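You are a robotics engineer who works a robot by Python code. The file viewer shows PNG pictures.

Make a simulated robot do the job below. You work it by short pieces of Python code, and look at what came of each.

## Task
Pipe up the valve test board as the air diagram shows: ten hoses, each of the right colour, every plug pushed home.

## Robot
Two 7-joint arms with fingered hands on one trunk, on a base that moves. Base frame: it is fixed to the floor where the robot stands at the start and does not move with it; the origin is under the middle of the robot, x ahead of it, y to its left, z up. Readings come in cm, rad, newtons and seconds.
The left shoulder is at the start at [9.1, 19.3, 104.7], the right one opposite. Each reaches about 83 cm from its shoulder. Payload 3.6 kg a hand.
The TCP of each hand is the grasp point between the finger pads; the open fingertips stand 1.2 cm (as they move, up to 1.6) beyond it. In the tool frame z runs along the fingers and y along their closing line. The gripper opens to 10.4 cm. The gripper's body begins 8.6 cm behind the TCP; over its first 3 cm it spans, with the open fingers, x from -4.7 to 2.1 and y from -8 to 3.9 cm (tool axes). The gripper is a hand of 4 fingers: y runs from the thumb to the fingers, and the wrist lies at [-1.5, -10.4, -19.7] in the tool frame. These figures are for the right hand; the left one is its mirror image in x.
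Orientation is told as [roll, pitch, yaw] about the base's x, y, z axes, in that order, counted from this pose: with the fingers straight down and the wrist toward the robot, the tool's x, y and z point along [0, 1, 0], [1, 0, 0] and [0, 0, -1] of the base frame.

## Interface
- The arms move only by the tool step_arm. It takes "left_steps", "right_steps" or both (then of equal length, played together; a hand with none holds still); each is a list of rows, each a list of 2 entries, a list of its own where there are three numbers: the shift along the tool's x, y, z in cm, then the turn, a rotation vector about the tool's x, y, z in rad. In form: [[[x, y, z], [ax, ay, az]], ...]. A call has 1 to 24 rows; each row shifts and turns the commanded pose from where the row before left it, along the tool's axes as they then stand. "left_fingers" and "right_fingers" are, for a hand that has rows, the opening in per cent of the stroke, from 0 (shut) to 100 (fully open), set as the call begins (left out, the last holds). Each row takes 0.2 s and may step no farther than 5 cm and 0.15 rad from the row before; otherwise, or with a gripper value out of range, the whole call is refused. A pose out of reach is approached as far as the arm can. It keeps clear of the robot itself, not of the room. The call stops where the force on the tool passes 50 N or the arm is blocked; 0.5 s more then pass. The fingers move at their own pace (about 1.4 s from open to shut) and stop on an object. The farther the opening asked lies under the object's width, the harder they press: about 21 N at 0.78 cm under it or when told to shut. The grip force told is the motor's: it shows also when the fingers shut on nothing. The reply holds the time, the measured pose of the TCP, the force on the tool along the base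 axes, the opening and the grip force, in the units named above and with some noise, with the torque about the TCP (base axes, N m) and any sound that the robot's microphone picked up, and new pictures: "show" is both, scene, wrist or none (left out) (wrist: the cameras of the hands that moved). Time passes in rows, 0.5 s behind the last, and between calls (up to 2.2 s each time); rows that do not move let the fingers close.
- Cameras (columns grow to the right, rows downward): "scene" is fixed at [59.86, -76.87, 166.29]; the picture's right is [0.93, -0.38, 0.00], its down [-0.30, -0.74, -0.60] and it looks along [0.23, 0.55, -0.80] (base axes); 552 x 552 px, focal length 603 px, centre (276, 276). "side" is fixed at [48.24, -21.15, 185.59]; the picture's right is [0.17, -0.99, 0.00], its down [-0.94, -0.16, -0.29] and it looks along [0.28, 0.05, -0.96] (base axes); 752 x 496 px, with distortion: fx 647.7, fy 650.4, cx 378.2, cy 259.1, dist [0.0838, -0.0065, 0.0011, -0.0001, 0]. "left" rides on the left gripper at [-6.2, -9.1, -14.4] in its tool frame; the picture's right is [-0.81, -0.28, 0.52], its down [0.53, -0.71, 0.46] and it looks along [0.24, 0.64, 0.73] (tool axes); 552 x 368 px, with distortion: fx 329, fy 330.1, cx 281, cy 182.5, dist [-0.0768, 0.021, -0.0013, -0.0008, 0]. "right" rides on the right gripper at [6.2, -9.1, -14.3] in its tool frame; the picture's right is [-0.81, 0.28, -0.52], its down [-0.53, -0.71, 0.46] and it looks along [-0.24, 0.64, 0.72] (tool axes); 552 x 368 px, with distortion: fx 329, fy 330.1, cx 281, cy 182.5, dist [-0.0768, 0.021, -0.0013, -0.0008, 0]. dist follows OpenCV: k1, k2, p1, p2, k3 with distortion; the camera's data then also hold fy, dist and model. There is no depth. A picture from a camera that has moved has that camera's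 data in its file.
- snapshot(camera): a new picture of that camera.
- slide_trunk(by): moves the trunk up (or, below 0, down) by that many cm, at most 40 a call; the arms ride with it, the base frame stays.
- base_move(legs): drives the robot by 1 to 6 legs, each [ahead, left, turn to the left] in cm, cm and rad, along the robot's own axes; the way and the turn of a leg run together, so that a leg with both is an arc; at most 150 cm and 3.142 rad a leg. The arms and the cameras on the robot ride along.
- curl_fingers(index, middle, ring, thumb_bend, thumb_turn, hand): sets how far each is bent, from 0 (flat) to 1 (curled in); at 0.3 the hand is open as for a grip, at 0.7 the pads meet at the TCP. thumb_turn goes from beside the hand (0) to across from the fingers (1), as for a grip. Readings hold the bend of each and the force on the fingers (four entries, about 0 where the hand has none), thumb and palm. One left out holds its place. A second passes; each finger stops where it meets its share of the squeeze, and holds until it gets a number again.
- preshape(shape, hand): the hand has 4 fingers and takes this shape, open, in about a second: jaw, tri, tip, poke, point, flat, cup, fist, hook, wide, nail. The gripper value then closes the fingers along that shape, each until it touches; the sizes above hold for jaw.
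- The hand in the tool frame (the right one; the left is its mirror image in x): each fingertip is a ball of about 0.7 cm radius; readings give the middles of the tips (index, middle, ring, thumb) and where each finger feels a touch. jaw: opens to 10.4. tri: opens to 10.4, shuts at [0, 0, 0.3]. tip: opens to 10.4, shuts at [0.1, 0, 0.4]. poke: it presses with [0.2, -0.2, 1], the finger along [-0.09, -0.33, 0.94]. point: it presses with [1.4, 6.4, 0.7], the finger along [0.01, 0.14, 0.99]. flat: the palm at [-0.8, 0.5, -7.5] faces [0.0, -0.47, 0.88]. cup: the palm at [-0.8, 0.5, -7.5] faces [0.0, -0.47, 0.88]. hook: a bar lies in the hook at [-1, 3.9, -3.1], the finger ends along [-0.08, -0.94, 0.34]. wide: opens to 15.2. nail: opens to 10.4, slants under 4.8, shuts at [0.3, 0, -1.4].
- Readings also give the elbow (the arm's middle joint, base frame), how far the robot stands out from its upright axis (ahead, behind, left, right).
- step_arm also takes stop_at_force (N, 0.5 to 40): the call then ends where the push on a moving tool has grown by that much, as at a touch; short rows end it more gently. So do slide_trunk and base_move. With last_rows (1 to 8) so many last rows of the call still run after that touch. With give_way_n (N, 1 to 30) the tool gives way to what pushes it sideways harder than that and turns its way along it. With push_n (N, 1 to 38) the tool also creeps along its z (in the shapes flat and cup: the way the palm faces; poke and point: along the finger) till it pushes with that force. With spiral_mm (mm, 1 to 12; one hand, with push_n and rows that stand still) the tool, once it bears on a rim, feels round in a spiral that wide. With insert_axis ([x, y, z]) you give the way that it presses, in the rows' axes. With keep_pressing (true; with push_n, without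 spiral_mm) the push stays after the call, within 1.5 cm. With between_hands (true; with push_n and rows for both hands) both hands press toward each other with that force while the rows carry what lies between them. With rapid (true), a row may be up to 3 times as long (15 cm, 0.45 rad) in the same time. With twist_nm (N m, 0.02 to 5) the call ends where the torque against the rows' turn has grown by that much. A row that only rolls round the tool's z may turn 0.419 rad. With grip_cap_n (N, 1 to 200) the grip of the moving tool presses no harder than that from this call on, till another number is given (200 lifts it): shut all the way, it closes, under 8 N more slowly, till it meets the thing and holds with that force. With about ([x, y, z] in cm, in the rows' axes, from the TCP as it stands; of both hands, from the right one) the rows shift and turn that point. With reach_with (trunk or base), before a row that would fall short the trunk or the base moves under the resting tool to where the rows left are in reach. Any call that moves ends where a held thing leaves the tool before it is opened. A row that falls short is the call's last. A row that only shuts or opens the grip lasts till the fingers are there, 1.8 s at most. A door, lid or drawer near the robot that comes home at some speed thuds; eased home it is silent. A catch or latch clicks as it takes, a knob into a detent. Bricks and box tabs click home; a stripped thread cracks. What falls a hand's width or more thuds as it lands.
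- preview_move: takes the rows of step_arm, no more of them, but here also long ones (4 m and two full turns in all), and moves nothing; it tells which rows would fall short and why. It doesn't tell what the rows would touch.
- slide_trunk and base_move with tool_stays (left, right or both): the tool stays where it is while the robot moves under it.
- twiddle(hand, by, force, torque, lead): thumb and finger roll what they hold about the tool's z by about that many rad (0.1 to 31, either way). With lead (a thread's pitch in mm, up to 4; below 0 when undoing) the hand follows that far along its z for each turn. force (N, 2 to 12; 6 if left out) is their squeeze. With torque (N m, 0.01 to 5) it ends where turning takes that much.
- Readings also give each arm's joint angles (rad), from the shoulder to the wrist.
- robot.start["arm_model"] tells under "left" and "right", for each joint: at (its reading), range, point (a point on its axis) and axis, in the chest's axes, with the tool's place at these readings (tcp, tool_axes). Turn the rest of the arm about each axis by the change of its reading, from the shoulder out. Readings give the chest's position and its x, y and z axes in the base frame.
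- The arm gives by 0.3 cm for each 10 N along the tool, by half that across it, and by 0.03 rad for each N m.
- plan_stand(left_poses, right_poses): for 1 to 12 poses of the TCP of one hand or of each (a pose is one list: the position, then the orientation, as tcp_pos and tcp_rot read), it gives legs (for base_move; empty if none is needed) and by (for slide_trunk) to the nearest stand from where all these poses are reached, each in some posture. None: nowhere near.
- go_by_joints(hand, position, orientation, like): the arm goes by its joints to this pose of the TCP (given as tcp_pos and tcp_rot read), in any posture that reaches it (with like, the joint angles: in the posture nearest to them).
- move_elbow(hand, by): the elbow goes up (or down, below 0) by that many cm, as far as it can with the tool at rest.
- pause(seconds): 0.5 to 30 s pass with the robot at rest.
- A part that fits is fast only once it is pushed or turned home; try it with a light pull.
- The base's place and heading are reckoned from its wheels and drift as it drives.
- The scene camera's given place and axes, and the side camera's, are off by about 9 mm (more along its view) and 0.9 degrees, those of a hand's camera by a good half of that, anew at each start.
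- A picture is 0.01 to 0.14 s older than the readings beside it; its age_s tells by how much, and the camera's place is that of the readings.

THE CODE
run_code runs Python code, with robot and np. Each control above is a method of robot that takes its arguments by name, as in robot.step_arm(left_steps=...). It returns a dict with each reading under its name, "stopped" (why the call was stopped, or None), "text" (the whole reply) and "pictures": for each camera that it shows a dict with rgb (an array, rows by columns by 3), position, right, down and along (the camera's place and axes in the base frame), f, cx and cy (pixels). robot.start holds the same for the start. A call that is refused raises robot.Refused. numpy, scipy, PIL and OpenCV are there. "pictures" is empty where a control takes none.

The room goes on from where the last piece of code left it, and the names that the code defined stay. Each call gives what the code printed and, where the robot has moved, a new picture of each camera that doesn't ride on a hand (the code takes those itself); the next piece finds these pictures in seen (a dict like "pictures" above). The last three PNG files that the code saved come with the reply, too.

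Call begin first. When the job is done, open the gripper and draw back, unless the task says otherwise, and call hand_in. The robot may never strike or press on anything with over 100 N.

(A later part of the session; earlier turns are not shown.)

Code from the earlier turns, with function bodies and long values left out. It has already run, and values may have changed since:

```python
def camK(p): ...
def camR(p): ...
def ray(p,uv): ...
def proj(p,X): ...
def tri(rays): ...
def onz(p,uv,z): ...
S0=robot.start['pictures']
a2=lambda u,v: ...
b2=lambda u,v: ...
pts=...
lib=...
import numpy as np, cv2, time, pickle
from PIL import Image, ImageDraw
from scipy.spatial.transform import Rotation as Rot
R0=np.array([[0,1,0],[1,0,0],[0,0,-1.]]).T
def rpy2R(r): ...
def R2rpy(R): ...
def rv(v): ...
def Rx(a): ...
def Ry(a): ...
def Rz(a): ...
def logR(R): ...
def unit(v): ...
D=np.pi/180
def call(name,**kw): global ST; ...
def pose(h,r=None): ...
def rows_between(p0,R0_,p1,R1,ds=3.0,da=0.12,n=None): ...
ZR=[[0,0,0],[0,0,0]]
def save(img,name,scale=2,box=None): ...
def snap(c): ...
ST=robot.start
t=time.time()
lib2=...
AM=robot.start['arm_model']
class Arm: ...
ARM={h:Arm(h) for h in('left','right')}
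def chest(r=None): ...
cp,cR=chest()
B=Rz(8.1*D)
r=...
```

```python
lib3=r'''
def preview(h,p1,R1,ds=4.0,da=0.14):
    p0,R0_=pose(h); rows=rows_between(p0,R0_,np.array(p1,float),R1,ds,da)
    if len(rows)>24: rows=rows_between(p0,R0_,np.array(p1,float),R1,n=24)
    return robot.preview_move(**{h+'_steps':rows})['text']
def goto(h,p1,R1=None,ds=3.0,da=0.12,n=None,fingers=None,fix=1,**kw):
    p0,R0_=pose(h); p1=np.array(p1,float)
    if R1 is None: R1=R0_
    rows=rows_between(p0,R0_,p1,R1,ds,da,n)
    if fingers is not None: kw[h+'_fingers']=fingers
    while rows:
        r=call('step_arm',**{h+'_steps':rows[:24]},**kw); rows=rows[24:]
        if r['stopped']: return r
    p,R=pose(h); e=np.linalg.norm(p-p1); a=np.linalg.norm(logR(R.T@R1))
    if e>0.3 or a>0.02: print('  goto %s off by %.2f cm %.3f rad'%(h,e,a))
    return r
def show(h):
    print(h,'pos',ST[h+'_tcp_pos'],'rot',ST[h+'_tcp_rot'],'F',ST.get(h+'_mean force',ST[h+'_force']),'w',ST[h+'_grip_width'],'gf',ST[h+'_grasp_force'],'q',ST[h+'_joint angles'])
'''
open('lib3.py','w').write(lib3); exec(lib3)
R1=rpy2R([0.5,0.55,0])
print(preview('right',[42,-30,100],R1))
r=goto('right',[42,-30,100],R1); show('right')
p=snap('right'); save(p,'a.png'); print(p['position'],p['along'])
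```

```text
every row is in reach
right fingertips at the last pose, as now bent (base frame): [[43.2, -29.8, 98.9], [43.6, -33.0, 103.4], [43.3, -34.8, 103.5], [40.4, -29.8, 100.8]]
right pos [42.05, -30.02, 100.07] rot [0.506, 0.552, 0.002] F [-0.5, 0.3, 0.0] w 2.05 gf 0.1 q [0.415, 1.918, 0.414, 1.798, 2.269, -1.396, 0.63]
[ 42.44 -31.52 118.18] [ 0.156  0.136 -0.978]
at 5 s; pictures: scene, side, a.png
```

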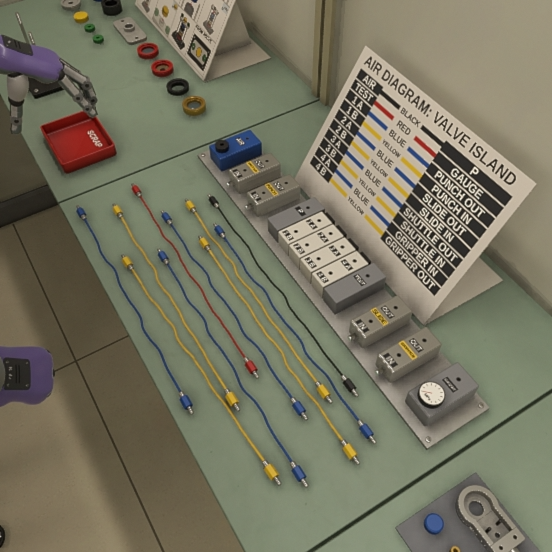

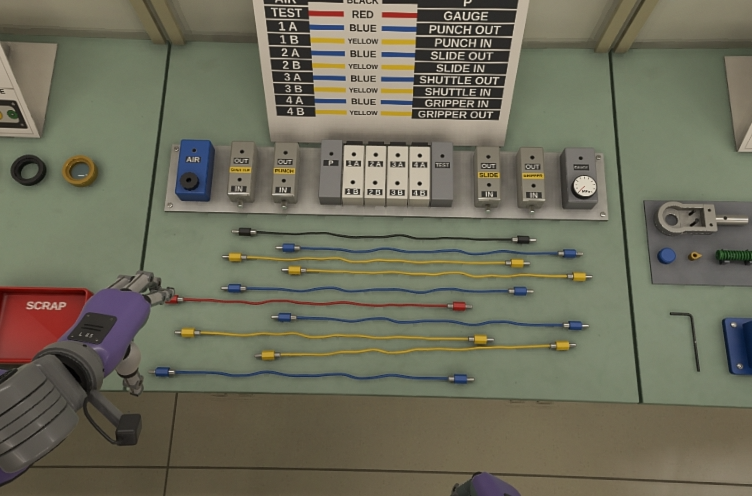

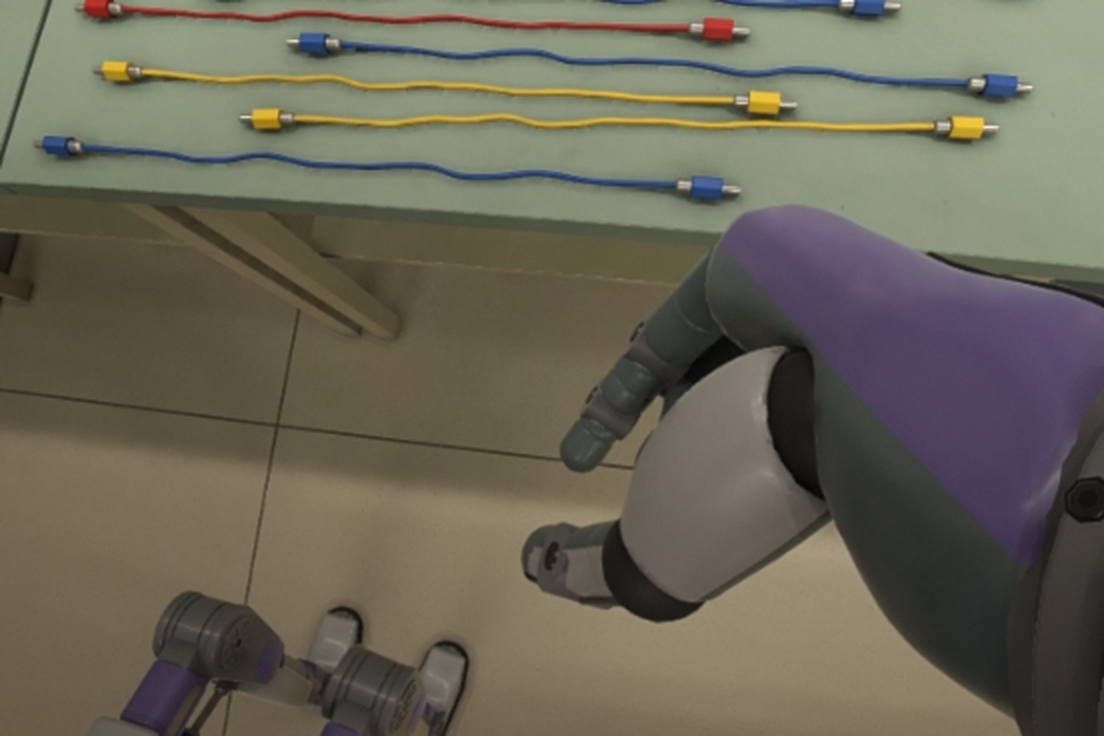

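```python
r=goto('right',[50,-35,105],rpy2R([0,-0.3,0]))
TR=[(0,ST['chest position'],ST['chest axes'][0],ST['stands out'])]
for i in range(3):
    r=call('slide_trunk',by=8); TR.append((8*(i+1),ST['chest position'],ST['chest axes'][0],ST['trunk travel left (down, up)']))
for t in TR: print(t)
show('right');show('left')
R1=rpy2R([-1.45,0,0]); 
print(preview('right',[62,-42,130],R1))
```

```text
(0, [7.48, -0.09, 105.91], [0.8142, 0.0, -0.5806], [65.2, 28.8, 36.9, 57.0])
(8, [6.09, 0.05, 113.27], [0.8541, 0.0001, -0.5201], [-35.5, 18.1])
(16, [4.34, 0.02, 121.29], [0.9067, 0.0, -0.4217], [-43.5, 10.1])
(24, [0.33, -0.0, 129.74], [0.9775, 0.0, -0.2107], [-51.5, 2.1])
right pos [50.14, -34.98, 128.83] rot [-0.009, -0.298, 0.003] F [0.1, 0.0, 0.2] w 2.05 gf 0.1 q [0.052, 2.037, 0.339, 1.913, 1.499, -0.75, 0.703]
left pos [57.7, 8.45, 130.14] rot [-0.005, 0.005, 0.0] F [-0.4, 0.9, 0.6] w 10.41 gf 0.1 q [1.682, 0.194, -0.602, 1.356, 0.606, -1.96, 0.578]
every row is in reach
right fingertips at the last pose, as now bent (base frame): [[63.5, -42.4, 130.2], [61.4, -37.4, 131.7], [61.1, -36.8, 133.4], [59.9, -42.3, 130.2]]
at 12 s; pictures: scene, side
```

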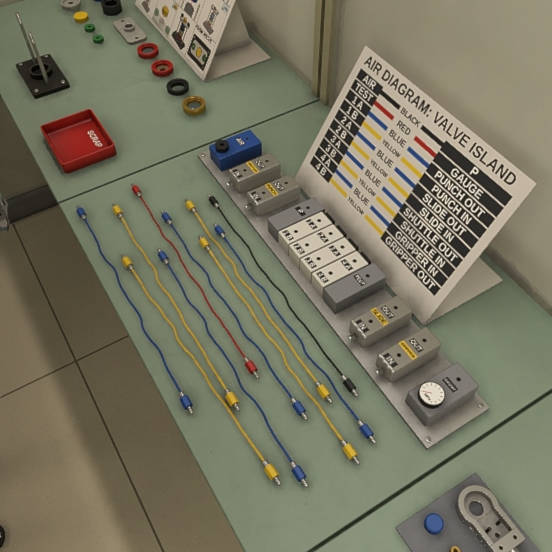

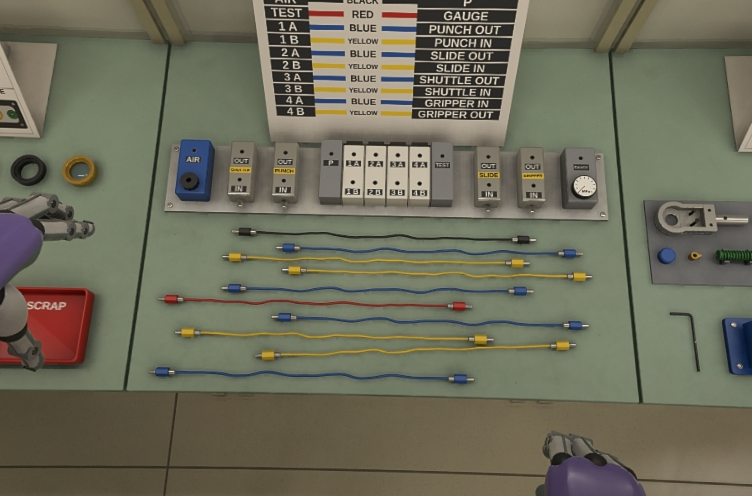

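```python
def snapavg(c,n=4):
    ps=[snap(c) for i in range(n)]
    p=ps[-1]; p['rgb']=np.mean([q['rgb'].astype(float) for q in ps],0).round().astype(np.uint8); return p
t=time.time()
REF={c:snapavg(c,6) for c in('side','scene')}; print(time.time()-t)
pickle.dump(REF,open('ref.pkl','wb'))
R1=rpy2R([1.45,0,0])
print(preview('right',[60,-15,136],R1))
r=goto('right',[60,-15,136],R1,fingers=15); show('right')
p=snapavg('side',3); print(proj(p,pose('right')[0])); save(p,'a.png',2)
```

```text
14.813340663909912
every row is in reach
right fingertips at the last pose, as now bent (base frame): [[61.5, -14.6, 136.3], [59.4, -19.8, 136.0], [59.1, -20.7, 134.5], [57.9, -14.7, 136.3]]
  goto right off by 0.36 cm 0.006 rad
right pos [60.01, -14.99, 136.36] rot [1.454, -0.004, -0.003] F [-0.7, -0.8, 0.1] w 1.3 gf 0.1 q [-1.145, 2.18, 1.484, 1.36, 2.88, -0.559, 0.297]
[[325.857 284.666]]
at 15 s; pictures: scene, side, a.png
```

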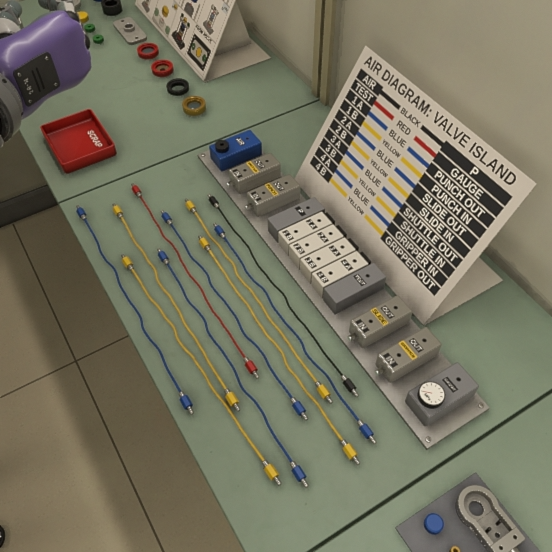

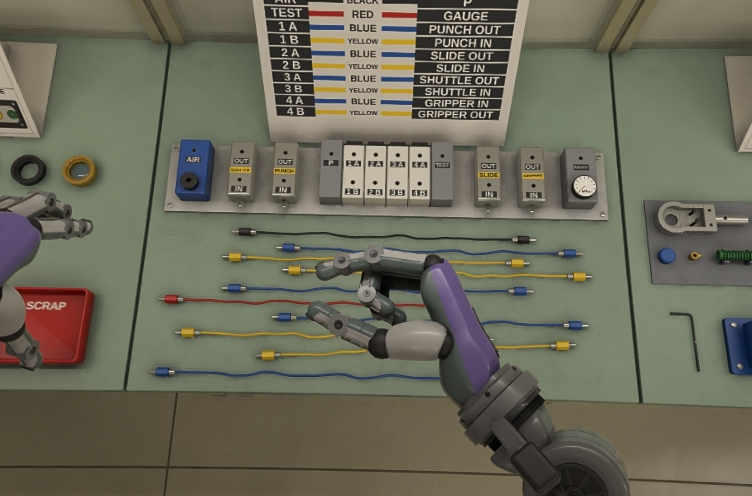

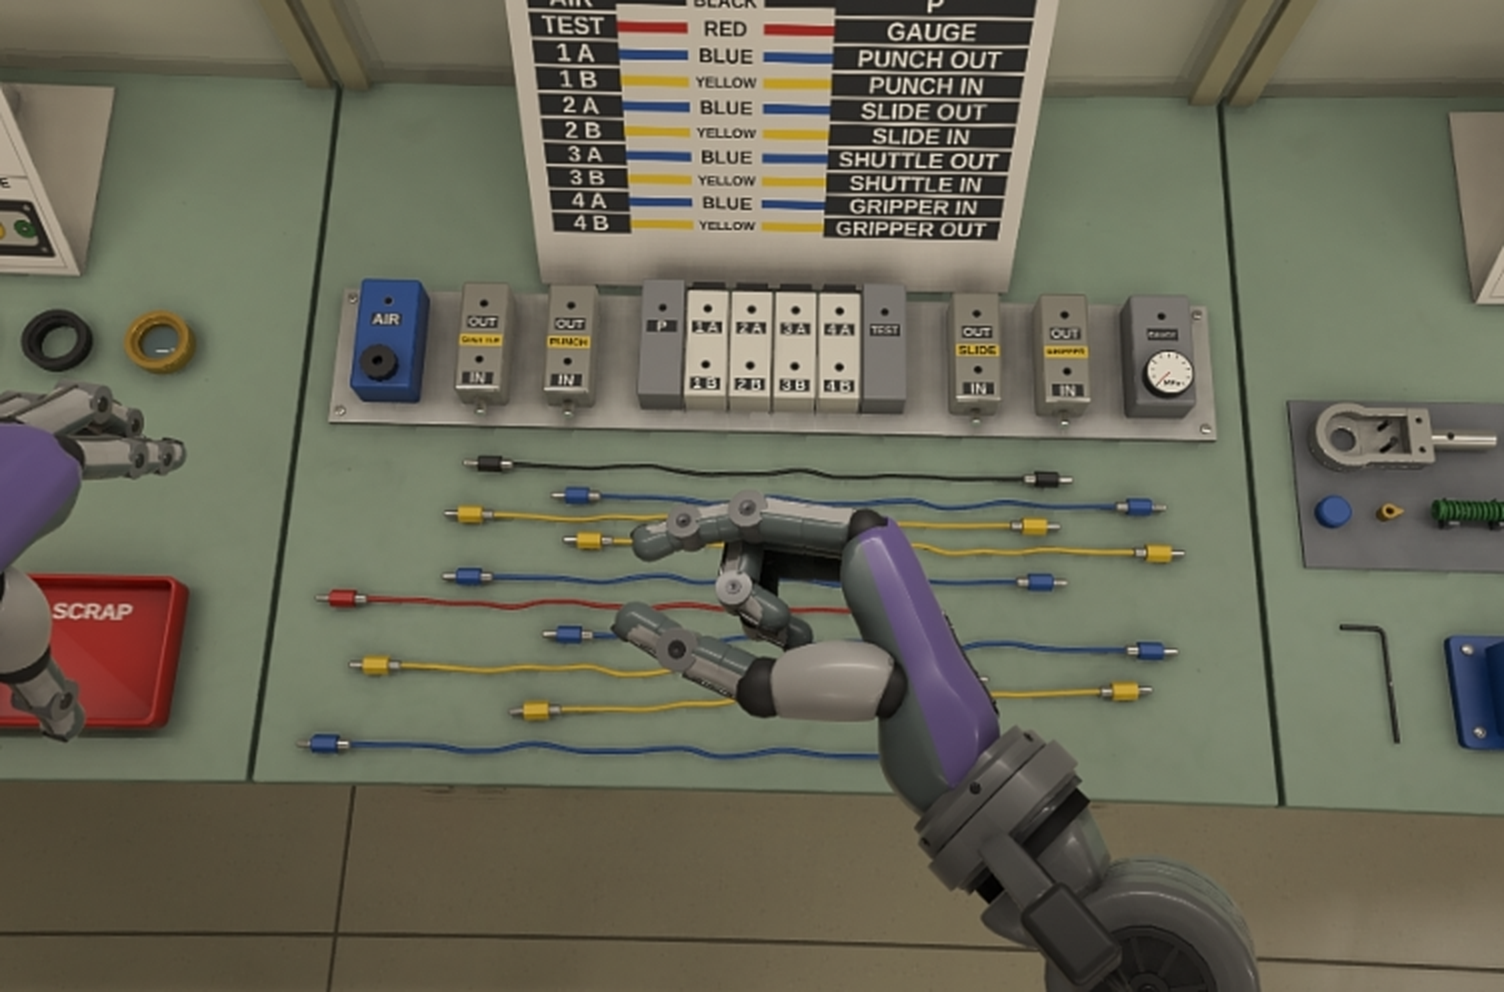

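```python
def chest_model(u0,v0,lev):
    tab={0:(7.24,105.9,0.5806),8:(5.85,113.27,0.5201),16:(4.1,121.3,0.4217),24:(0.1,129.7,0.21)}
    x,z,s=tab[lev]; return np.array([u0+x,v0+0.35,z]),Ry(np.arcsin(s))
def Rtool(yaw,tilt):  # bench frame; tilt>0: fingers point to the left (wrist leans right)
    return Rz(yaw)@Rx(tilt)@R0
rng=np.random.default_rng(0)
seedsR=[np.array([0.4,2.1,0.46,1.9,1.77,-1.0,0.66]),np.array([0.6,0.6,0,1.2,0,0.5,0]),np.array([0.6,0.6,0,1.2,1.5,-0.8,0]),np.array([0.6,1.0,0.5,1.2,-1.5,0.8,0]),np.array([1,1.0,0,1.2,0,-0.8,0])]
def best(h,p,R,cp,cR,seeds=seedsR):
    A=ARM[h];out=None
    for q0 in seeds:
        q,e,a=A.ik(cR.T@(p-cp),cR.T@R,q0,marg=0.12,it=40)
        if e<0.1 and a<0.01: return q
    return None
t=time.time()
for u0 in (22,27,32,37):
  for lev in (0,8,16):
    cp,cR=chest_model(u0,-28,lev)
    s=''
    for p in [(57,-41),(63,-58),(79,-60),(70,-41)]:
        s+='Y' if best('right',np.array([*p,76.5]),Rtool(0,-50*D),cp,cR) is not None else '.'
    for yaw in (0,-45,-70,-90):
        s+=' |%d '%yaw
        for p in [(95,-18),(95,-30),(95,-46),(95,-62),(90,-22),(90,-53)]:
            s+='Y' if best('right',np.array([*p,82]),Rtool(yaw*D,40*D),cp,cR) is not None else '.'
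    s+=' || case2 '
    for p in [(57,9),(60,-9),(79,-11),(70,9)]:
        s+='Y' if best('right',np.array([*p,76.5]),Rtool(0,42*D),cp,cR) is not None else '.'
    for yaw in (0,45,90):
        s+=' |%d '%yaw
        for p in [(95,-2),(95,-18),(95,-30),(95,-46),(95,-62),(90,-22)]:
            s+='Y' if best('right',np.array([*p,82]),Rtool(yaw*D,-48*D),cp,cR) is not None else '.'
    print(u0,lev,s)
print(time.time()-t)
```

```text
22 0 Y.YY |0 YYY.YY |-45 YYYYYY |-70 .YYYYY |-90 .YYY.Y || case2 .YY. |0 ...YY. |45 .YYYYY |90 .YYYYY
22 8 YYYY |0 YYY.YY |-45 YYYYYY |-70 .YYYYY |-90 ..YY.Y || case2 .YY. |0 ...YY. |45 ..YYYY |90 .YYYYY
22 16 YYYY |0 ....YY |-45 .YYYYY |-70 .YYYYY |-90 ..YY.Y || case2 .YY. |0 ...... |45 ..YYYY |90 ..YY.Y
27 0 ..YY |0 YYYYYY |-45 YYYYYY |-70 YYYYYY |-90 .YYYYY || case2 .YY. |0 ..YYY. |45 .YYYYY |90 YYYYYY
27 8 YYYY |0 YYYYYY |-45 YYYYYY |-70 YYYYYY |-90 .YYYYY || case2 .YY. |0 ...YY. |45 .YYYYY |90 .YYYYY
27 16 YYYY |0 YYY.YY |-45 YYYYYY |-70 .YYYYY |-90 ..YY.Y || case2 .YY. |0 ...YY. |45 ..YYYY |90 .YYYYY
32 0 ..YY |0 YYYYYY |-45 YYYYYY |-70 YYYYYY |-90 .YYYYY || case2 .YY. |0 ..YYY. |45 .YYYYY |90 YYYYYY
32 8 Y.YY |0 YYYYYY |-45 YYYYYY |-70 YYYYYY |-90 .YYYYY || case2 .YY. |0 ..YYY. |45 .YYYYY |90 YYYYYY
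32 16 YYYY |0 YYYYYY |-45 YYYYYY |-70 YYYYYY |-90 .YYYYY || case2 .YY. |0 ...YY. |45 .YYYYY |90 .YYYYY
37 0 ...Y |0 YYYYYY |-45 YYYYYY |-70 YYYYYY |-90 .YYYYY || case2 .YY. |0 ...YY. |45 .YYYYY |90 YYYYYY
37 8 Y.YY |0 YYYYYY |-45 YYYYYY |-70 YYYYYY |-90 .YYYYY || case2 .YY. |0 ..YYY. |45 .YYYYY |90 YYYYYY
37 16 YYYY |0 YYYYYY |-45 YYYYYY |-70 YYYYYY |-90 .YYYYY || case2 .YY. |0 ..YYY. |45 .YYYYY |90 YYYYYY
18.87836766242981
at 15 s; pictures: none, as the robot has not moved
```

```python
r=goto('right',[45,-28,125],rpy2R([0,-0.3,0])); show('right')
r=call('go_by_joints',hand='left',position=[45,28,125],orientation=[0,-0.3,0],like=ST['right_joint angles']); show('left')
r=call('preshape',shape='tip',hand='left')
r=call('step_arm',left_steps=[ZR],right_steps=[ZR],left_fingers=30,right_fingers=30)
print(ST['stands out'],ST['robot x, y, heading'])
r=call('base_move',legs=[[0,-24,0],[0,0,0.1414]]); print(ST['robot x, y, heading'])
x,y,hd=ST['robot x, y, heading']
d=Rz(hd).T@(B@np.array([28,-28,0])-np.array([x,y,0])); print(d)
r=call('base_move',legs=[[float(d[0]),float(d[1]),0]]); print(r['text'])
```

```text
right pos [44.96, -28.15, 124.92] rot [-0.001, -0.305, -0.002] F [0.4, 0.1, -0.1] w 1.3 gf 0.1 q [-0.241, 1.806, 0.77, 2.262, 1.162, -1.07, 1.016]
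left pos [44.9, 28.05, 124.96] rot [0.001, -0.301, 0.003] F [0.1, -0.1, 0.4] w 10.41 gf 0.1 q [-0.234, 1.82, 0.754, 2.257, 1.164, -1.063, 1.026]
[48.7, 26.0, 56.3, 56.3] [0.24, -0.44, 0.0]
[-0.25, -23.5, 0.133]
[31.598 -4.505  0.   ]
t: 30.7
left_tcp_pos: [73.56, 9.46, 124.99]
left_tcp_rot: [0.0, -0.304, 0.135]
left_force: [-0.3, -0.1, -0.4]
left_moment: [0.01, 0.01, 0.01]
left_grip_width: 2.99
left_grasp_force: 0.0
left_shape: tip
left_bend: [0.58, 0.93, 0.95, 0.59, 1.0]
left_finger forces: [0.1, 0.0, 0.1, 0.1, 0.1, 0.0]
left_fingertips: [[-0.02, 2.25, 0.39], [0.9, -0.42, -4.7], [2.44, -0.65, -5.49], [-0.02, -2.33, 0.3]]
left_joint angles: [-0.234, 1.82, 0.752, 2.257, 1.164, -1.061, 1.028]
left_elbow: [34.08, 25.45, 137.38]
right_tcp_pos: [80.68, -46.21, 124.89]
right_tcp_rot: [0.002, -0.302, 0.129]
right_force: [0.5, -0.6, 0.0]
right_moment: [0.02, -0.01, 0.01]
right_grip_width: 2.79
right_grasp_force: 0.0
right_shape: tip
right_bend: [0.58, 0.93, 0.95, 0.59, 1.0]
right_finger forces: [0.1, 0.0, 0.1, 0.0, 0.0, 0.1]
right_fingertips: [[0.06, 2.24, 0.45], [-0.85, -0.39, -4.71], [-2.52, -0.73, -5.6], [-0.02, -2.42, 0.29]]
right_joint angles: [-0.278, 1.803, 0.806, 2.258, 1.164, -1.077, 1.011]
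right_elbow: [46.79, -71.75, 136.8]
trunk travel left (down, up): [-51.6, 2.0]
robot x, y, heading: [32.31, -24.16, 0.134]
stands out: [48.9, 26.0, 56.2, 56.4]
chest position: [32.66, -24.21, 129.82]
chest axes: [[0.9704, 0.1274, -0.2049], [-0.1302, 0.9915, 0.0001], [0.2032, 0.0265, 0.9788]]
at 31 s; pictures: scene, side
```

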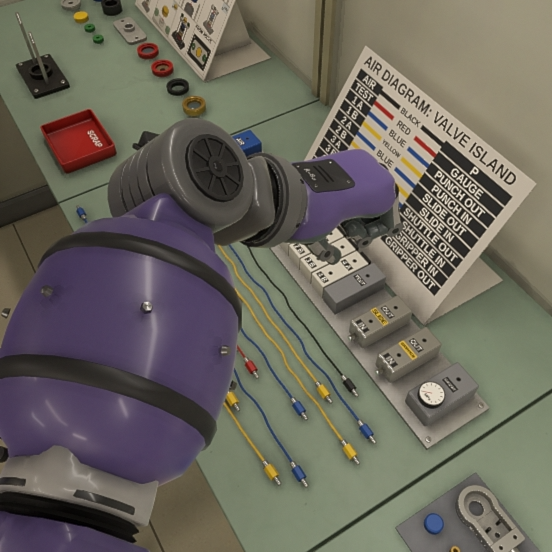

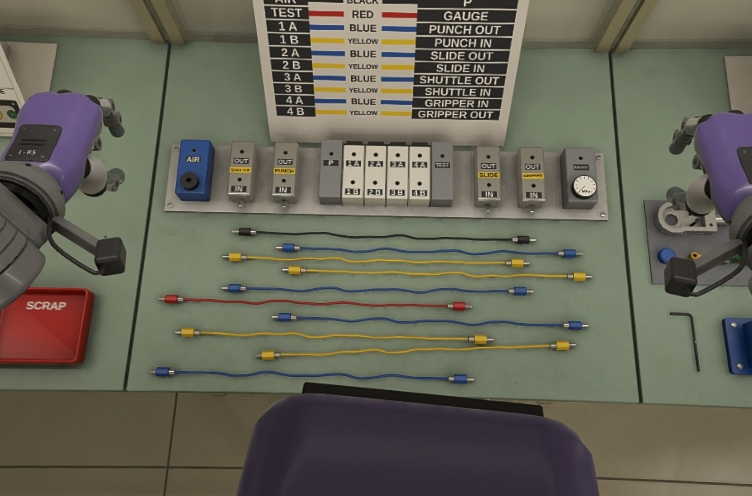

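```python
r=call('slide_trunk',by=-8,stop_at_force=15); print(ST['chest position'],ST['trunk travel left (down, up)'])
save(snap('side'),'a.png',1)
r=call('slide_trunk',by=-6,stop_at_force=15); print(ST['chest position'],ST['chest axes'],ST['trunk travel left (down, up)'],ST['robot x, y, heading'])
show('left');show('right')
save(snap('left'),'b.png');save(snap('right'),'c.png')
```

```text
[36.76, -23.61, 121.59] [-43.6, 10.0]
[38.28, -23.32, 115.44] [[0.8597, 0.1128, -0.4982], [-0.1302, 0.9915, 0.0], [0.4939, 0.0649, 0.8671]] [-37.6, 16.0] [32.33, -24.16, 0.134]
left pos [73.52, 9.53, 110.87] rot [-0.001, -0.3, 0.135] F [-0.1, 0.4, 0.0] w 2.99 gf 0.1 q [0.648, 1.749, 0.314, 2.412, 1.251, -1.147, 1.014]
right pos [80.65, -46.08, 111.03] rot [-0.001, -0.3, 0.13] F [-1.4, -0.8, -0.6] w 2.79 gf 0.0 q [0.646, 1.73, 0.326, 2.414, 1.255, -1.162, 0.997]
at 41 s; pictures: scene, side, a.png, b.png, c.png
```

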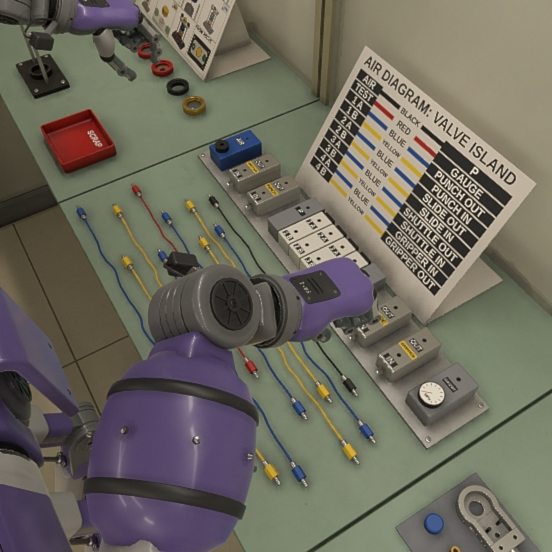

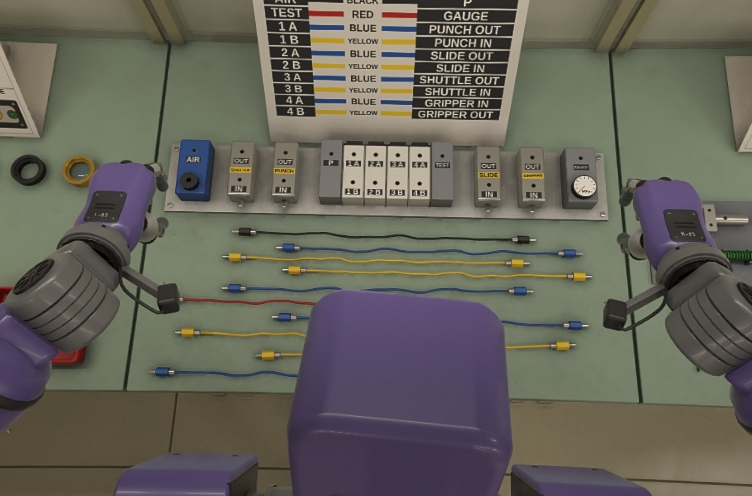

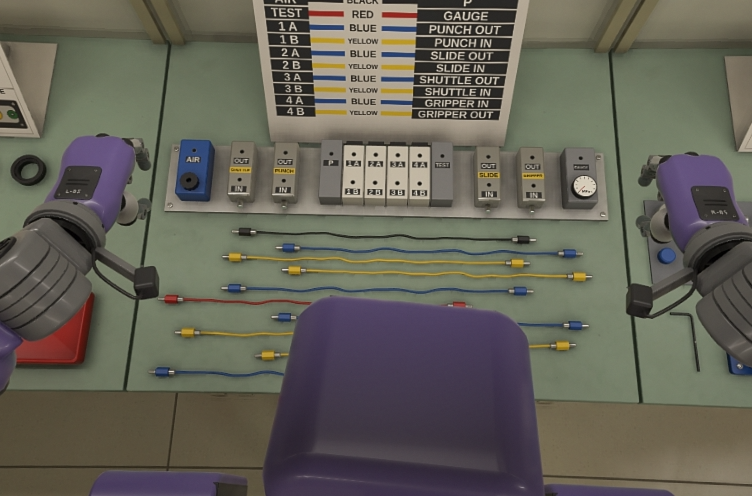

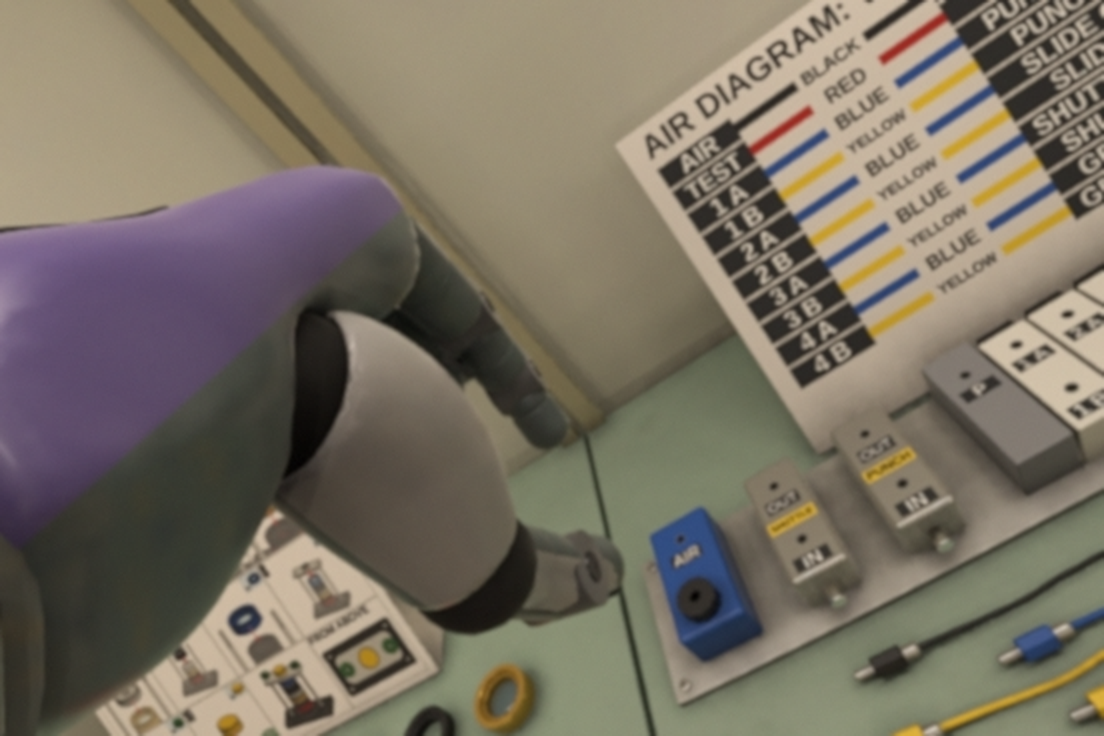

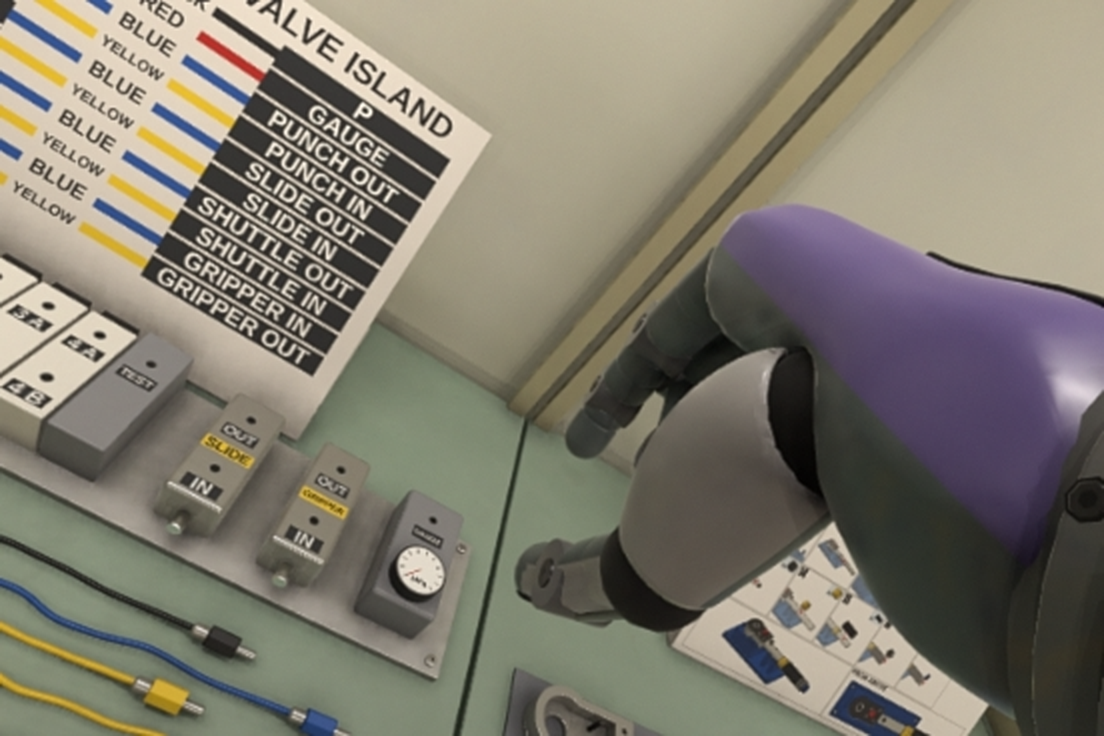

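```python
lib4=r'''
B=Rz(8.1*D)
def pose(h,r=None):
    r=r or ST
    return B.T@np.array(r[h+'_tcp_pos'],float),B.T@rpy2R(r[h+'_tcp_rot'])
def force(h,r=None):
    r=r or ST
    return B.T@np.array(r.get(h+'_mean force',r[h+'_force']),float)
def tob(p,c):
    p=dict(p); p['cam']=c
    for k in('position','right','down','along'): p[k]=B.T@np.array(p[k],float)
    return p
def snap(c):
    r=call('snapshot',camera=c); p=tob(r['pictures'][c],c)
    p['poses']={h:pose(h) for h in('left','right')}
    return p
def Rtool(yaw,tilt,pitch=0):  # degrees; tilt>0: fingers point to the left; pitch<0: fingers point ahead
    return Rz(yaw*D)@Ry(pitch*D)@Rx(tilt*D)@R0
SG={'right':1,'left':-1}
def Rh(h,yaw,tilt,pitch=0): return Rtool(yaw*SG[h],tilt*SG[h],pitch)   # mirrored for the left hand
def show(h):
    p,R=pose(h); e=Rot.from_matrix(R@R0.T).as_euler('xyz')/D
    print(h,'pos',p.round(2),'tilt,pitch,yaw',e.round(1),'F',force(h).round(1),'w',ST[h+'_grip_width'],'gf',ST[h+'_grasp_force'],'q',np.round(ST[h+'_joint angles'],2))
def goto(h,p1,R1=None,ds=3.0,da=0.12,n=None,fingers=None,check=True,hold=0,**kw):
    p0,R0_=pose(h); p1=np.array(p1,float)
    if R1 is None: R1=R0_
    rows=rows_between(p0,R0_,p1,R1,ds,da,n)
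    if check and len(rows)>2:
        t=robot.preview_move(**{h+'_steps':rows if len(rows)<=24 else rows_between(p0,R0_,p1,R1,n=24)})['text']
        if not t.startswith('every row is in reach'): raise RuntimeError(t)
    rows+=[ZR]*hold
    if fingers is not None: kw[h+'_fingers']=fingers
    while rows:
        r=call('step_arm',**{h+'_steps':rows[:24]},**kw); rows=rows[24:]
        if r['stopped']: return r
    p,R=pose(h); e=np.linalg.norm(p-p1); a=np.linalg.norm(logR(R.T@R1))
    if e>0.3 or a>0.02: print('  goto %s off by %.2f cm %.3f rad'%(h,e,a))
    return r
def mosaic(ps,name,cols=3,scale=1):
    ims=[p['rgb'] if isinstance(p,dict) else np.array(p) for p in ps]
    H=max(i.shape[0] for i in ims);W=max(i.shape[1] for i in ims)
    M=np.zeros((H*((len(ims)+cols-1)//cols),W*cols,3),np.uint8)
    for k,i in enumerate(ims): M[H*(k//cols):H*(k//cols)+i.shape[0],W*(k%cols):W*(k%cols)+i.shape[1]]=i
    save(M,name,scale)
'''
open('lib4.py','w').write(lib4); exec(lib4)
for c in REF: REF[c]=tob(REF[c],c)
CAL=[]
t=time.time()
for (u,v,z,yaw,tilt,pitch) in [(85,-55,95,0,0,0),(88,-52,92,0,30,0),(88,-42,92,-30,40,0),(88,-34,92,-70,40,0),(85,-28,94,-40,20,15),(86,-30,93,0,10,20),(84,-42,95,30,10,10),(84,-48,95,20,-25,10),(82,-55,93,0,-45,0),(88,-58,93,-35,0,15),(88,-62,93,-60,35,0)]:
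    try:
        goto('right',[u,v,z],Rh('right',yaw,tilt,pitch),hold=2)
    except RuntimeError as e:
        print((u,v,z,yaw,tilt,pitch),e); continue
    CAL.append(snap('right')); show('right')
print(time.time()-t)
mosaic(CAL,'a.png',3)
```

```text
right pos [ 85.   -54.92  95.09] tilt,pitch,yaw [0.1 0.  0.1] F [ 0.1 -0.  -0.3] w 2.79 gf 0.0 q [-0.25  2.31  0.49  1.91  1.27 -0.62  1.16]
right pos [ 88.09 -52.16  91.94] tilt,pitch,yaw [29.9 -0.3 -0.1] F [0.6 0.2 0. ] w 2.79 gf 0.1 q [-0.63  2.12  0.78  1.66  1.94 -0.33  0.55]
right pos [ 88.03 -41.93  91.96] tilt,pitch,yaw [ 40.    0.1 -30. ] F [0.1 0.  0.3] w 2.79 gf 0.1 q [-0.85  2.24  1.04  2.02  0.5  -0.82  2.45]
(88, -34, 92, -70, 40, 0) right hand would fall short: row 5, 6 (row 5: joint 1, 2 at its end (1 is at the shoulder); short by 1.2 cm and 0.105 rad; another posture of the arm reaches the last pose; with reach_with the robot looks for a place from which the rows are in reach)
right fingertips at the last pose, as now bent (base frame): [[93.1, -23.1, 91.7], [88.4, -22.7, 95.0], [86.7, -23.2, 94.6], [90.9, -19.0, 91.8]]
(85, -28, 94, -40, 20, 15) right hand would fall short: row 4, 5 (row 4: joint 2 at its end (1 is at the shoulder); short by 1.3 cm and 0.035 rad; another posture of the arm reaches the last pose; with reach_with the robot looks for a place from which the rows are in reach)
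right fingertips at the last pose, as now bent (base frame): [[89.8, -16.7, 93.1], [87.3, -18.2, 98.1], [86.2, -19.6, 98.4], [86.1, -14.4, 94.4]]
(86, -30, 93, 0, 10, 20) right hand would fall short: row 7, 8 (row 7: joint 2 at its end (1 is at the shoulder); short by 1.4 cm and 0.087 rad; another posture of the arm reaches the last pose; with reach_with the robot looks for a place from which the rows are in reach)
right fingertips at the last pose, as now bent (base frame): [[91.2, -17.2, 91.9], [90.7, -19.1, 97.3], [90.8, -20.8, 97.9], [87.0, -17.9, 93.6]]
right pos [ 83.87 -41.86  94.94] tilt,pitch,yaw [10.3 10.1 30.1] F [-0.3  0.   0.5] w 2.79 gf 0.0 q [-0.57  2.42  0.93  1.68  1.94 -0.74  0.3 ]
right pos [ 84.16 -48.01  94.99] tilt,pitch,yaw [-25.3   9.7  19.9] F [-0.3 -0.1 -0.3] w 2.79 gf 0.0 q [-0.57  2.44  0.99  1.92  1.17 -1.15  0.79]
right pos [ 81.96 -55.1   93.03] tilt,pitch,yaw [-44.9   0.1   0. ] F [-0.1 -0.9  0.3] w 2.79 gf 0.2 q [-0.69  2.47  0.94  2.05  0.8  -1.62  1.18]
right pos [ 87.97 -58.06  93.04] tilt,pitch,yaw [  0.   15.2 -34.9] F [ 0.4 -0.  -0.4] w 2.79 gf 0.0 q [-0.82  2.28  1.24  1.5   1.36 -1.3   1.28]
right pos [ 87.97 -61.89  93.06] tilt,pitch,yaw [ 34.8  -0.2 -59.9] F [ 0.2 -0.5 -0.3] w 2.79 gf 0.1 q [-0.93  1.95  1.19  1.96  0.62 -1.09  2.36]
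30.22507119178772
at 57 s; pictures: scene, side, a.png
```

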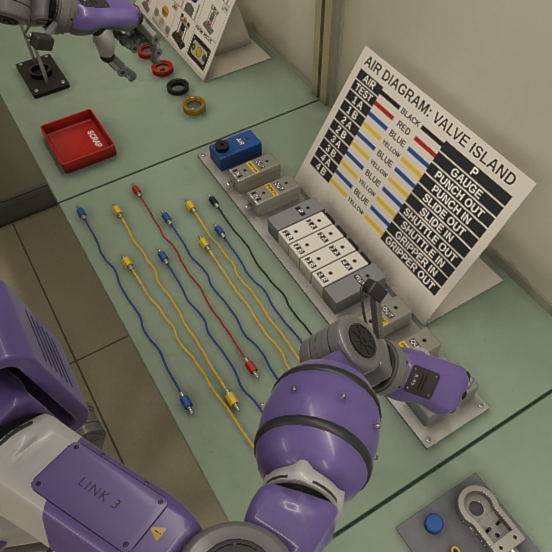

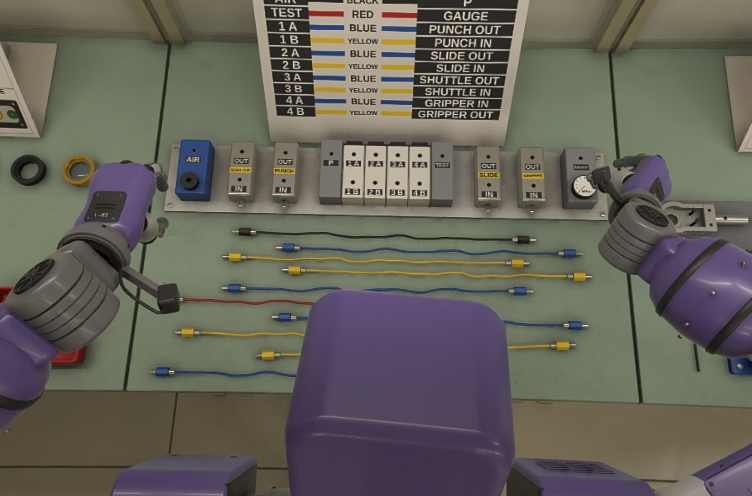

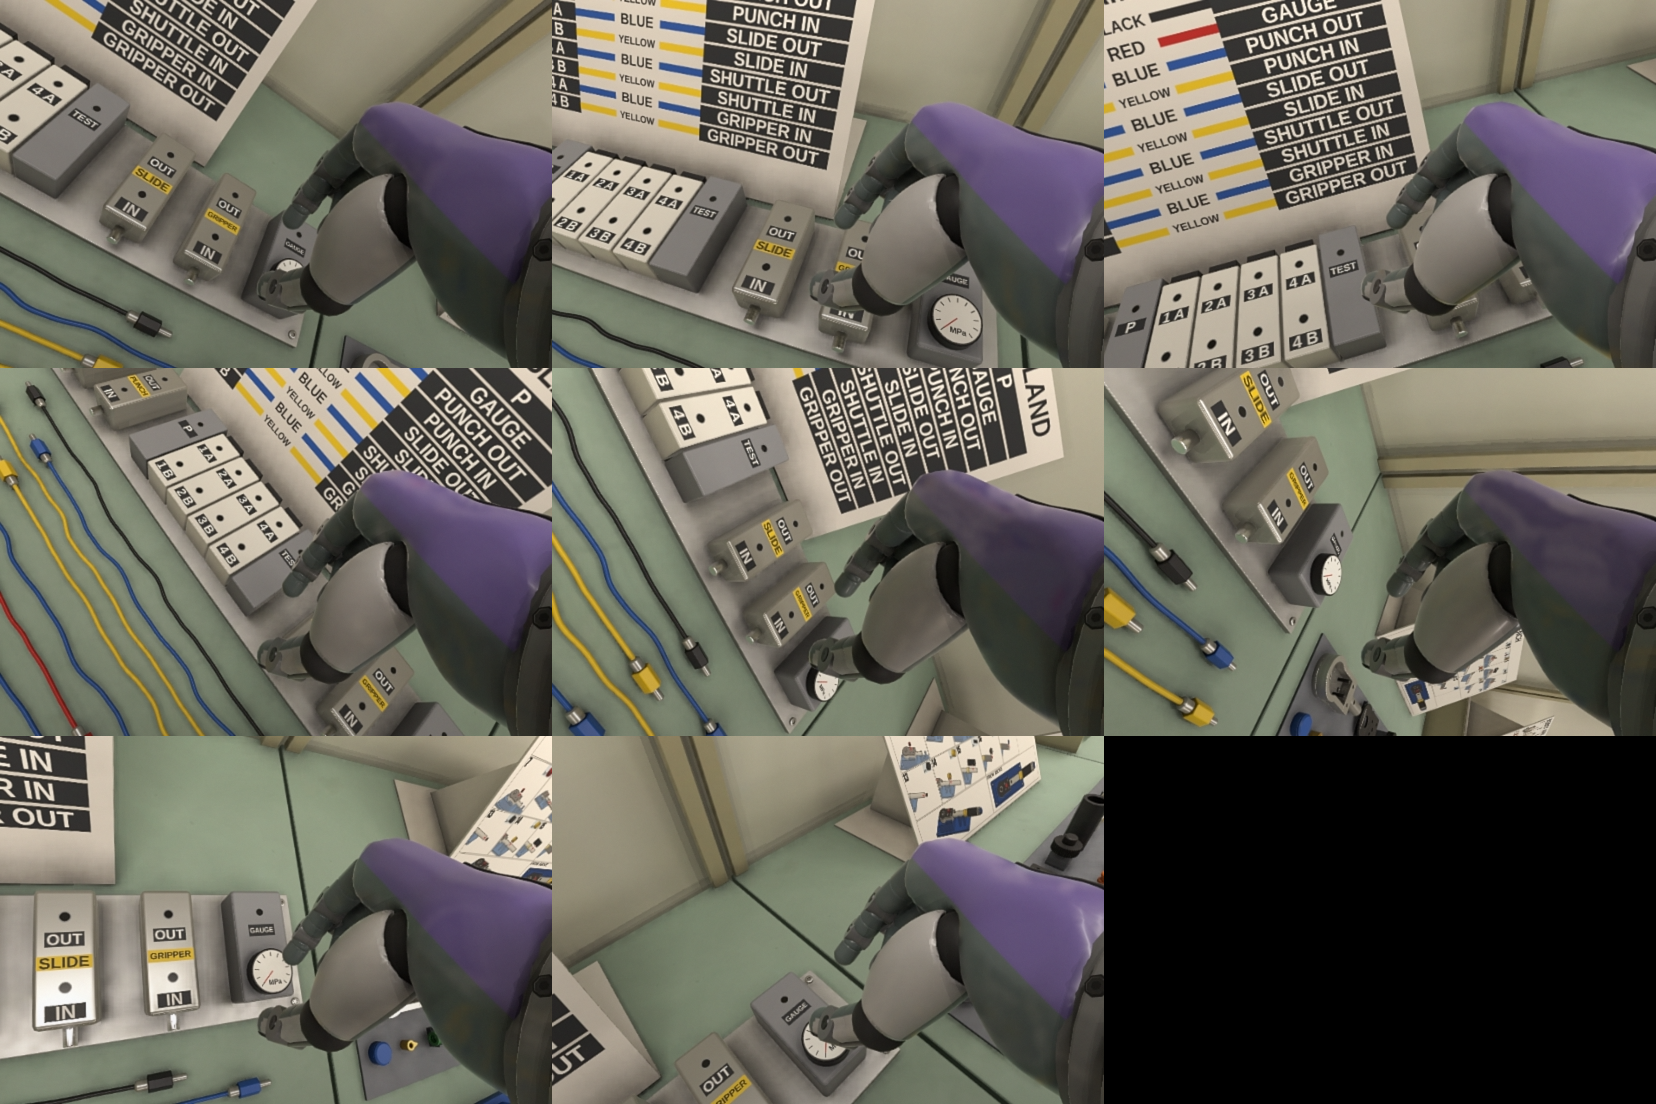

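```python
goto('right',[84,-52,97],Rh('right',-20,20,0))
print(ST['right_elbow']); r=call('move_elbow',hand='right',by=-18); print(ST['right_elbow']); show('right')
def calviews(h,L):
    for (u,v,z,yaw,tilt,pitch) in L:
        if h=='left': v=-55.5-v
        try:
            goto(h,[u,v,z],Rh(h,yaw,tilt,pitch),hold=2)
        except RuntimeError as e:
            print((u,v,z,yaw,tilt,pitch),str(e)[:150]); continue
        CAL.append(snap(h)); show(h)
n0=len(CAL)
calviews('right',[(88,-40,92,-40,25,15),(88,-34,92,-70,40,0),(88,-24,92,-50,30,10),(86,-30,93,0,10,20),(86,-20,93,10,25,10),(88,-45,91,-20,20,20)])
goto('right',[78,-60,103],Rh('right',0,10,0))
print(ST['left_elbow']); r=call('move_elbow',hand='left',by=-10); print(ST['left_elbow']); show('left')
calviews('left',[(85,-55,95,0,0,0),(88,-52,92,0,30,0),(88,-42,92,-30,40,0),(88,-34,92,-70,40,0),(88,-24,92,-50,30,10),(86,-30,93,0,10,20),(84,-42,95,30,10,10),(84,-48,95,20,-25,10),(82,-55,93,0,-45,0),(88,-58,93,-35,0,15),(88,-45,91,-20,20,20)])
mosaic(CAL[n0:],'a.png',4)
```

```text
[60.39, -67.58, 119.23]
[60.34, -67.98, 114.07]
right pos [ 84.04 -52.07  96.84] tilt,pitch,yaw [ 20.1  -0.2 -20.2] F [ 0.9 -0.1 -0.4] w 2.79 gf 0.1 q [-1.15  1.96  1.65  2.04  1.   -1.08  1.45]
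right pos [ 88.   -39.89  92.06] tilt,pitch,yaw [ 24.9  14.8 -40.1] F [-0.  -0.2 -0.1] w 2.79 gf 0.1 q [-0.9   2.42  1.26  1.8   1.11 -1.11  2.12]
(88, -34, 92, -70, 40, 0) right hand would fall short: row 4, 5, 6 (row 4: joint 1, 2 at its end (1 is at the shoulder); short by 0.5 cm and 0.052 rad; another posture of the a
(88, -24, 92, -50, 30, 10) right hand would fall short: row 3, 4, 5, 6 (row 3: joint 2 at its end (1 is at the shoulder); short by 2.0 cm and 0.017 rad; another posture of the a
(86, -30, 93, 0, 10, 20) right hand would fall short: row 5, 6, 7 (row 5: joint 2 at its end (1 is at the shoulder); short by 1.2 cm and 0.087 rad; another posture of the arm 
(86, -20, 93, 10, 25, 10) right hand would fall short: row 5, 6, 7, 8 (row 5: joint 1, 2 at its end (1 is at the shoulder); short by 2.3 cm and 0.105 rad; another posture of th
right pos [ 88.01 -45.16  90.99] tilt,pitch,yaw [ 20.2  20.4 -19.4] F [ 0.1 -0.1 -0. ] w 2.79 gf 0.0 q [-0.91  2.33  1.26  1.59  1.5  -0.97  1.33]
[35.19, 26.65, 121.17]
[37.28, 27.1, 116.67]
left pos [ 74.13  -0.92 110.88] tilt,pitch,yaw [ -0.1 -17.2  -0.4] F [-0.5  0.7  0.9] w 2.99 gf 0.1 q [-0.2   1.64  1.25  2.4   1.24 -1.3   0.96]
left pos [84.77 -0.45 95.16] tilt,pitch,yaw [ 0.2  0.1 -0.1] F [ 0.1 -0.3 -0.4] w 2.99 gf 0.1 q [-0.54  2.02  0.99  1.92  1.21 -0.94  0.94]
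left pos [88.25 -3.59 92.02] tilt,pitch,yaw [-30.3  -0.2   0.3] F [-0.  -0.3  0. ] w 2.99 gf 0.2 q [-0.8   2.    1.06  1.66  1.81 -0.47  0.56]
left pos [ 88.07 -13.73  91.87] tilt,pitch,yaw [-39.7  -0.1  29.9] F [ 0.2 -0.1  0.1] w 2.99 gf 0.1 q [-0.89  2.15  1.11  2.04  0.52 -0.82  2.35]
(88, -21.5, 92, -70, 40, 0) left hand would fall short: row 6 (row 6: joint 1, 2 at its end (1 is at the shoulder); short by 1.3 cm and 0.105 rad; another posture of the arm reac
(88, -31.5, 92, -50, 30, 10) left hand would fall short: row 5, 6 (row 5: joint 1, 2 at its end (1 is at the shoulder); short by 3.1 cm and 0.07 rad; another posture of the arm re
(86, -25.5, 93, 0, 10, 20) left hand would fall short: row 8 (row 8: joint 2 at its end (1 is at the shoulder); short by 1.3 cm and 0.087 rad; another posture of the arm reaches
left pos [ 83.9  -13.27  95.01] tilt,pitch,yaw [-10.  10. -30.] F [-0.3 -0.1  0.3] w 2.99 gf 0.0 q [-0.55  2.34  0.92  1.7   1.93 -0.77  0.27]
left pos [84.02 -7.48 95.06] tilt,pitch,yaw [ 24.7   9.6 -20. ] F [-0.2  0.2  0.2] w 2.99 gf 0.1 q [-0.46  2.41  0.85  1.96  1.19 -1.06  0.8 ]
left pos [81.97 -0.65 92.98] tilt,pitch,yaw [45.3 -0.1 -0. ] F [ 0.1  0.  -0.3] w 2.99 gf 0.1 q [-0.68  2.41  0.89  2.06  0.77 -1.6   1.18]
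left pos [87.9   2.65 92.94] tilt,pitch,yaw [-0.1 15.2 35. ] F [ 0.2  0.3 -0. ] w 2.99 gf 0.1 q [-0.76  2.22  1.17  1.51  1.39 -1.27  1.25]
left pos [ 87.98 -10.54  91.04] tilt,pitch,yaw [-19.9  20.   20.1] F [-0.  -1.  -0.1] w 2.99 gf 0.0 q [-0.86  2.27  1.23  1.62  1.5  -0.97  1.32]
at 83 s; pictures: scene, side
```

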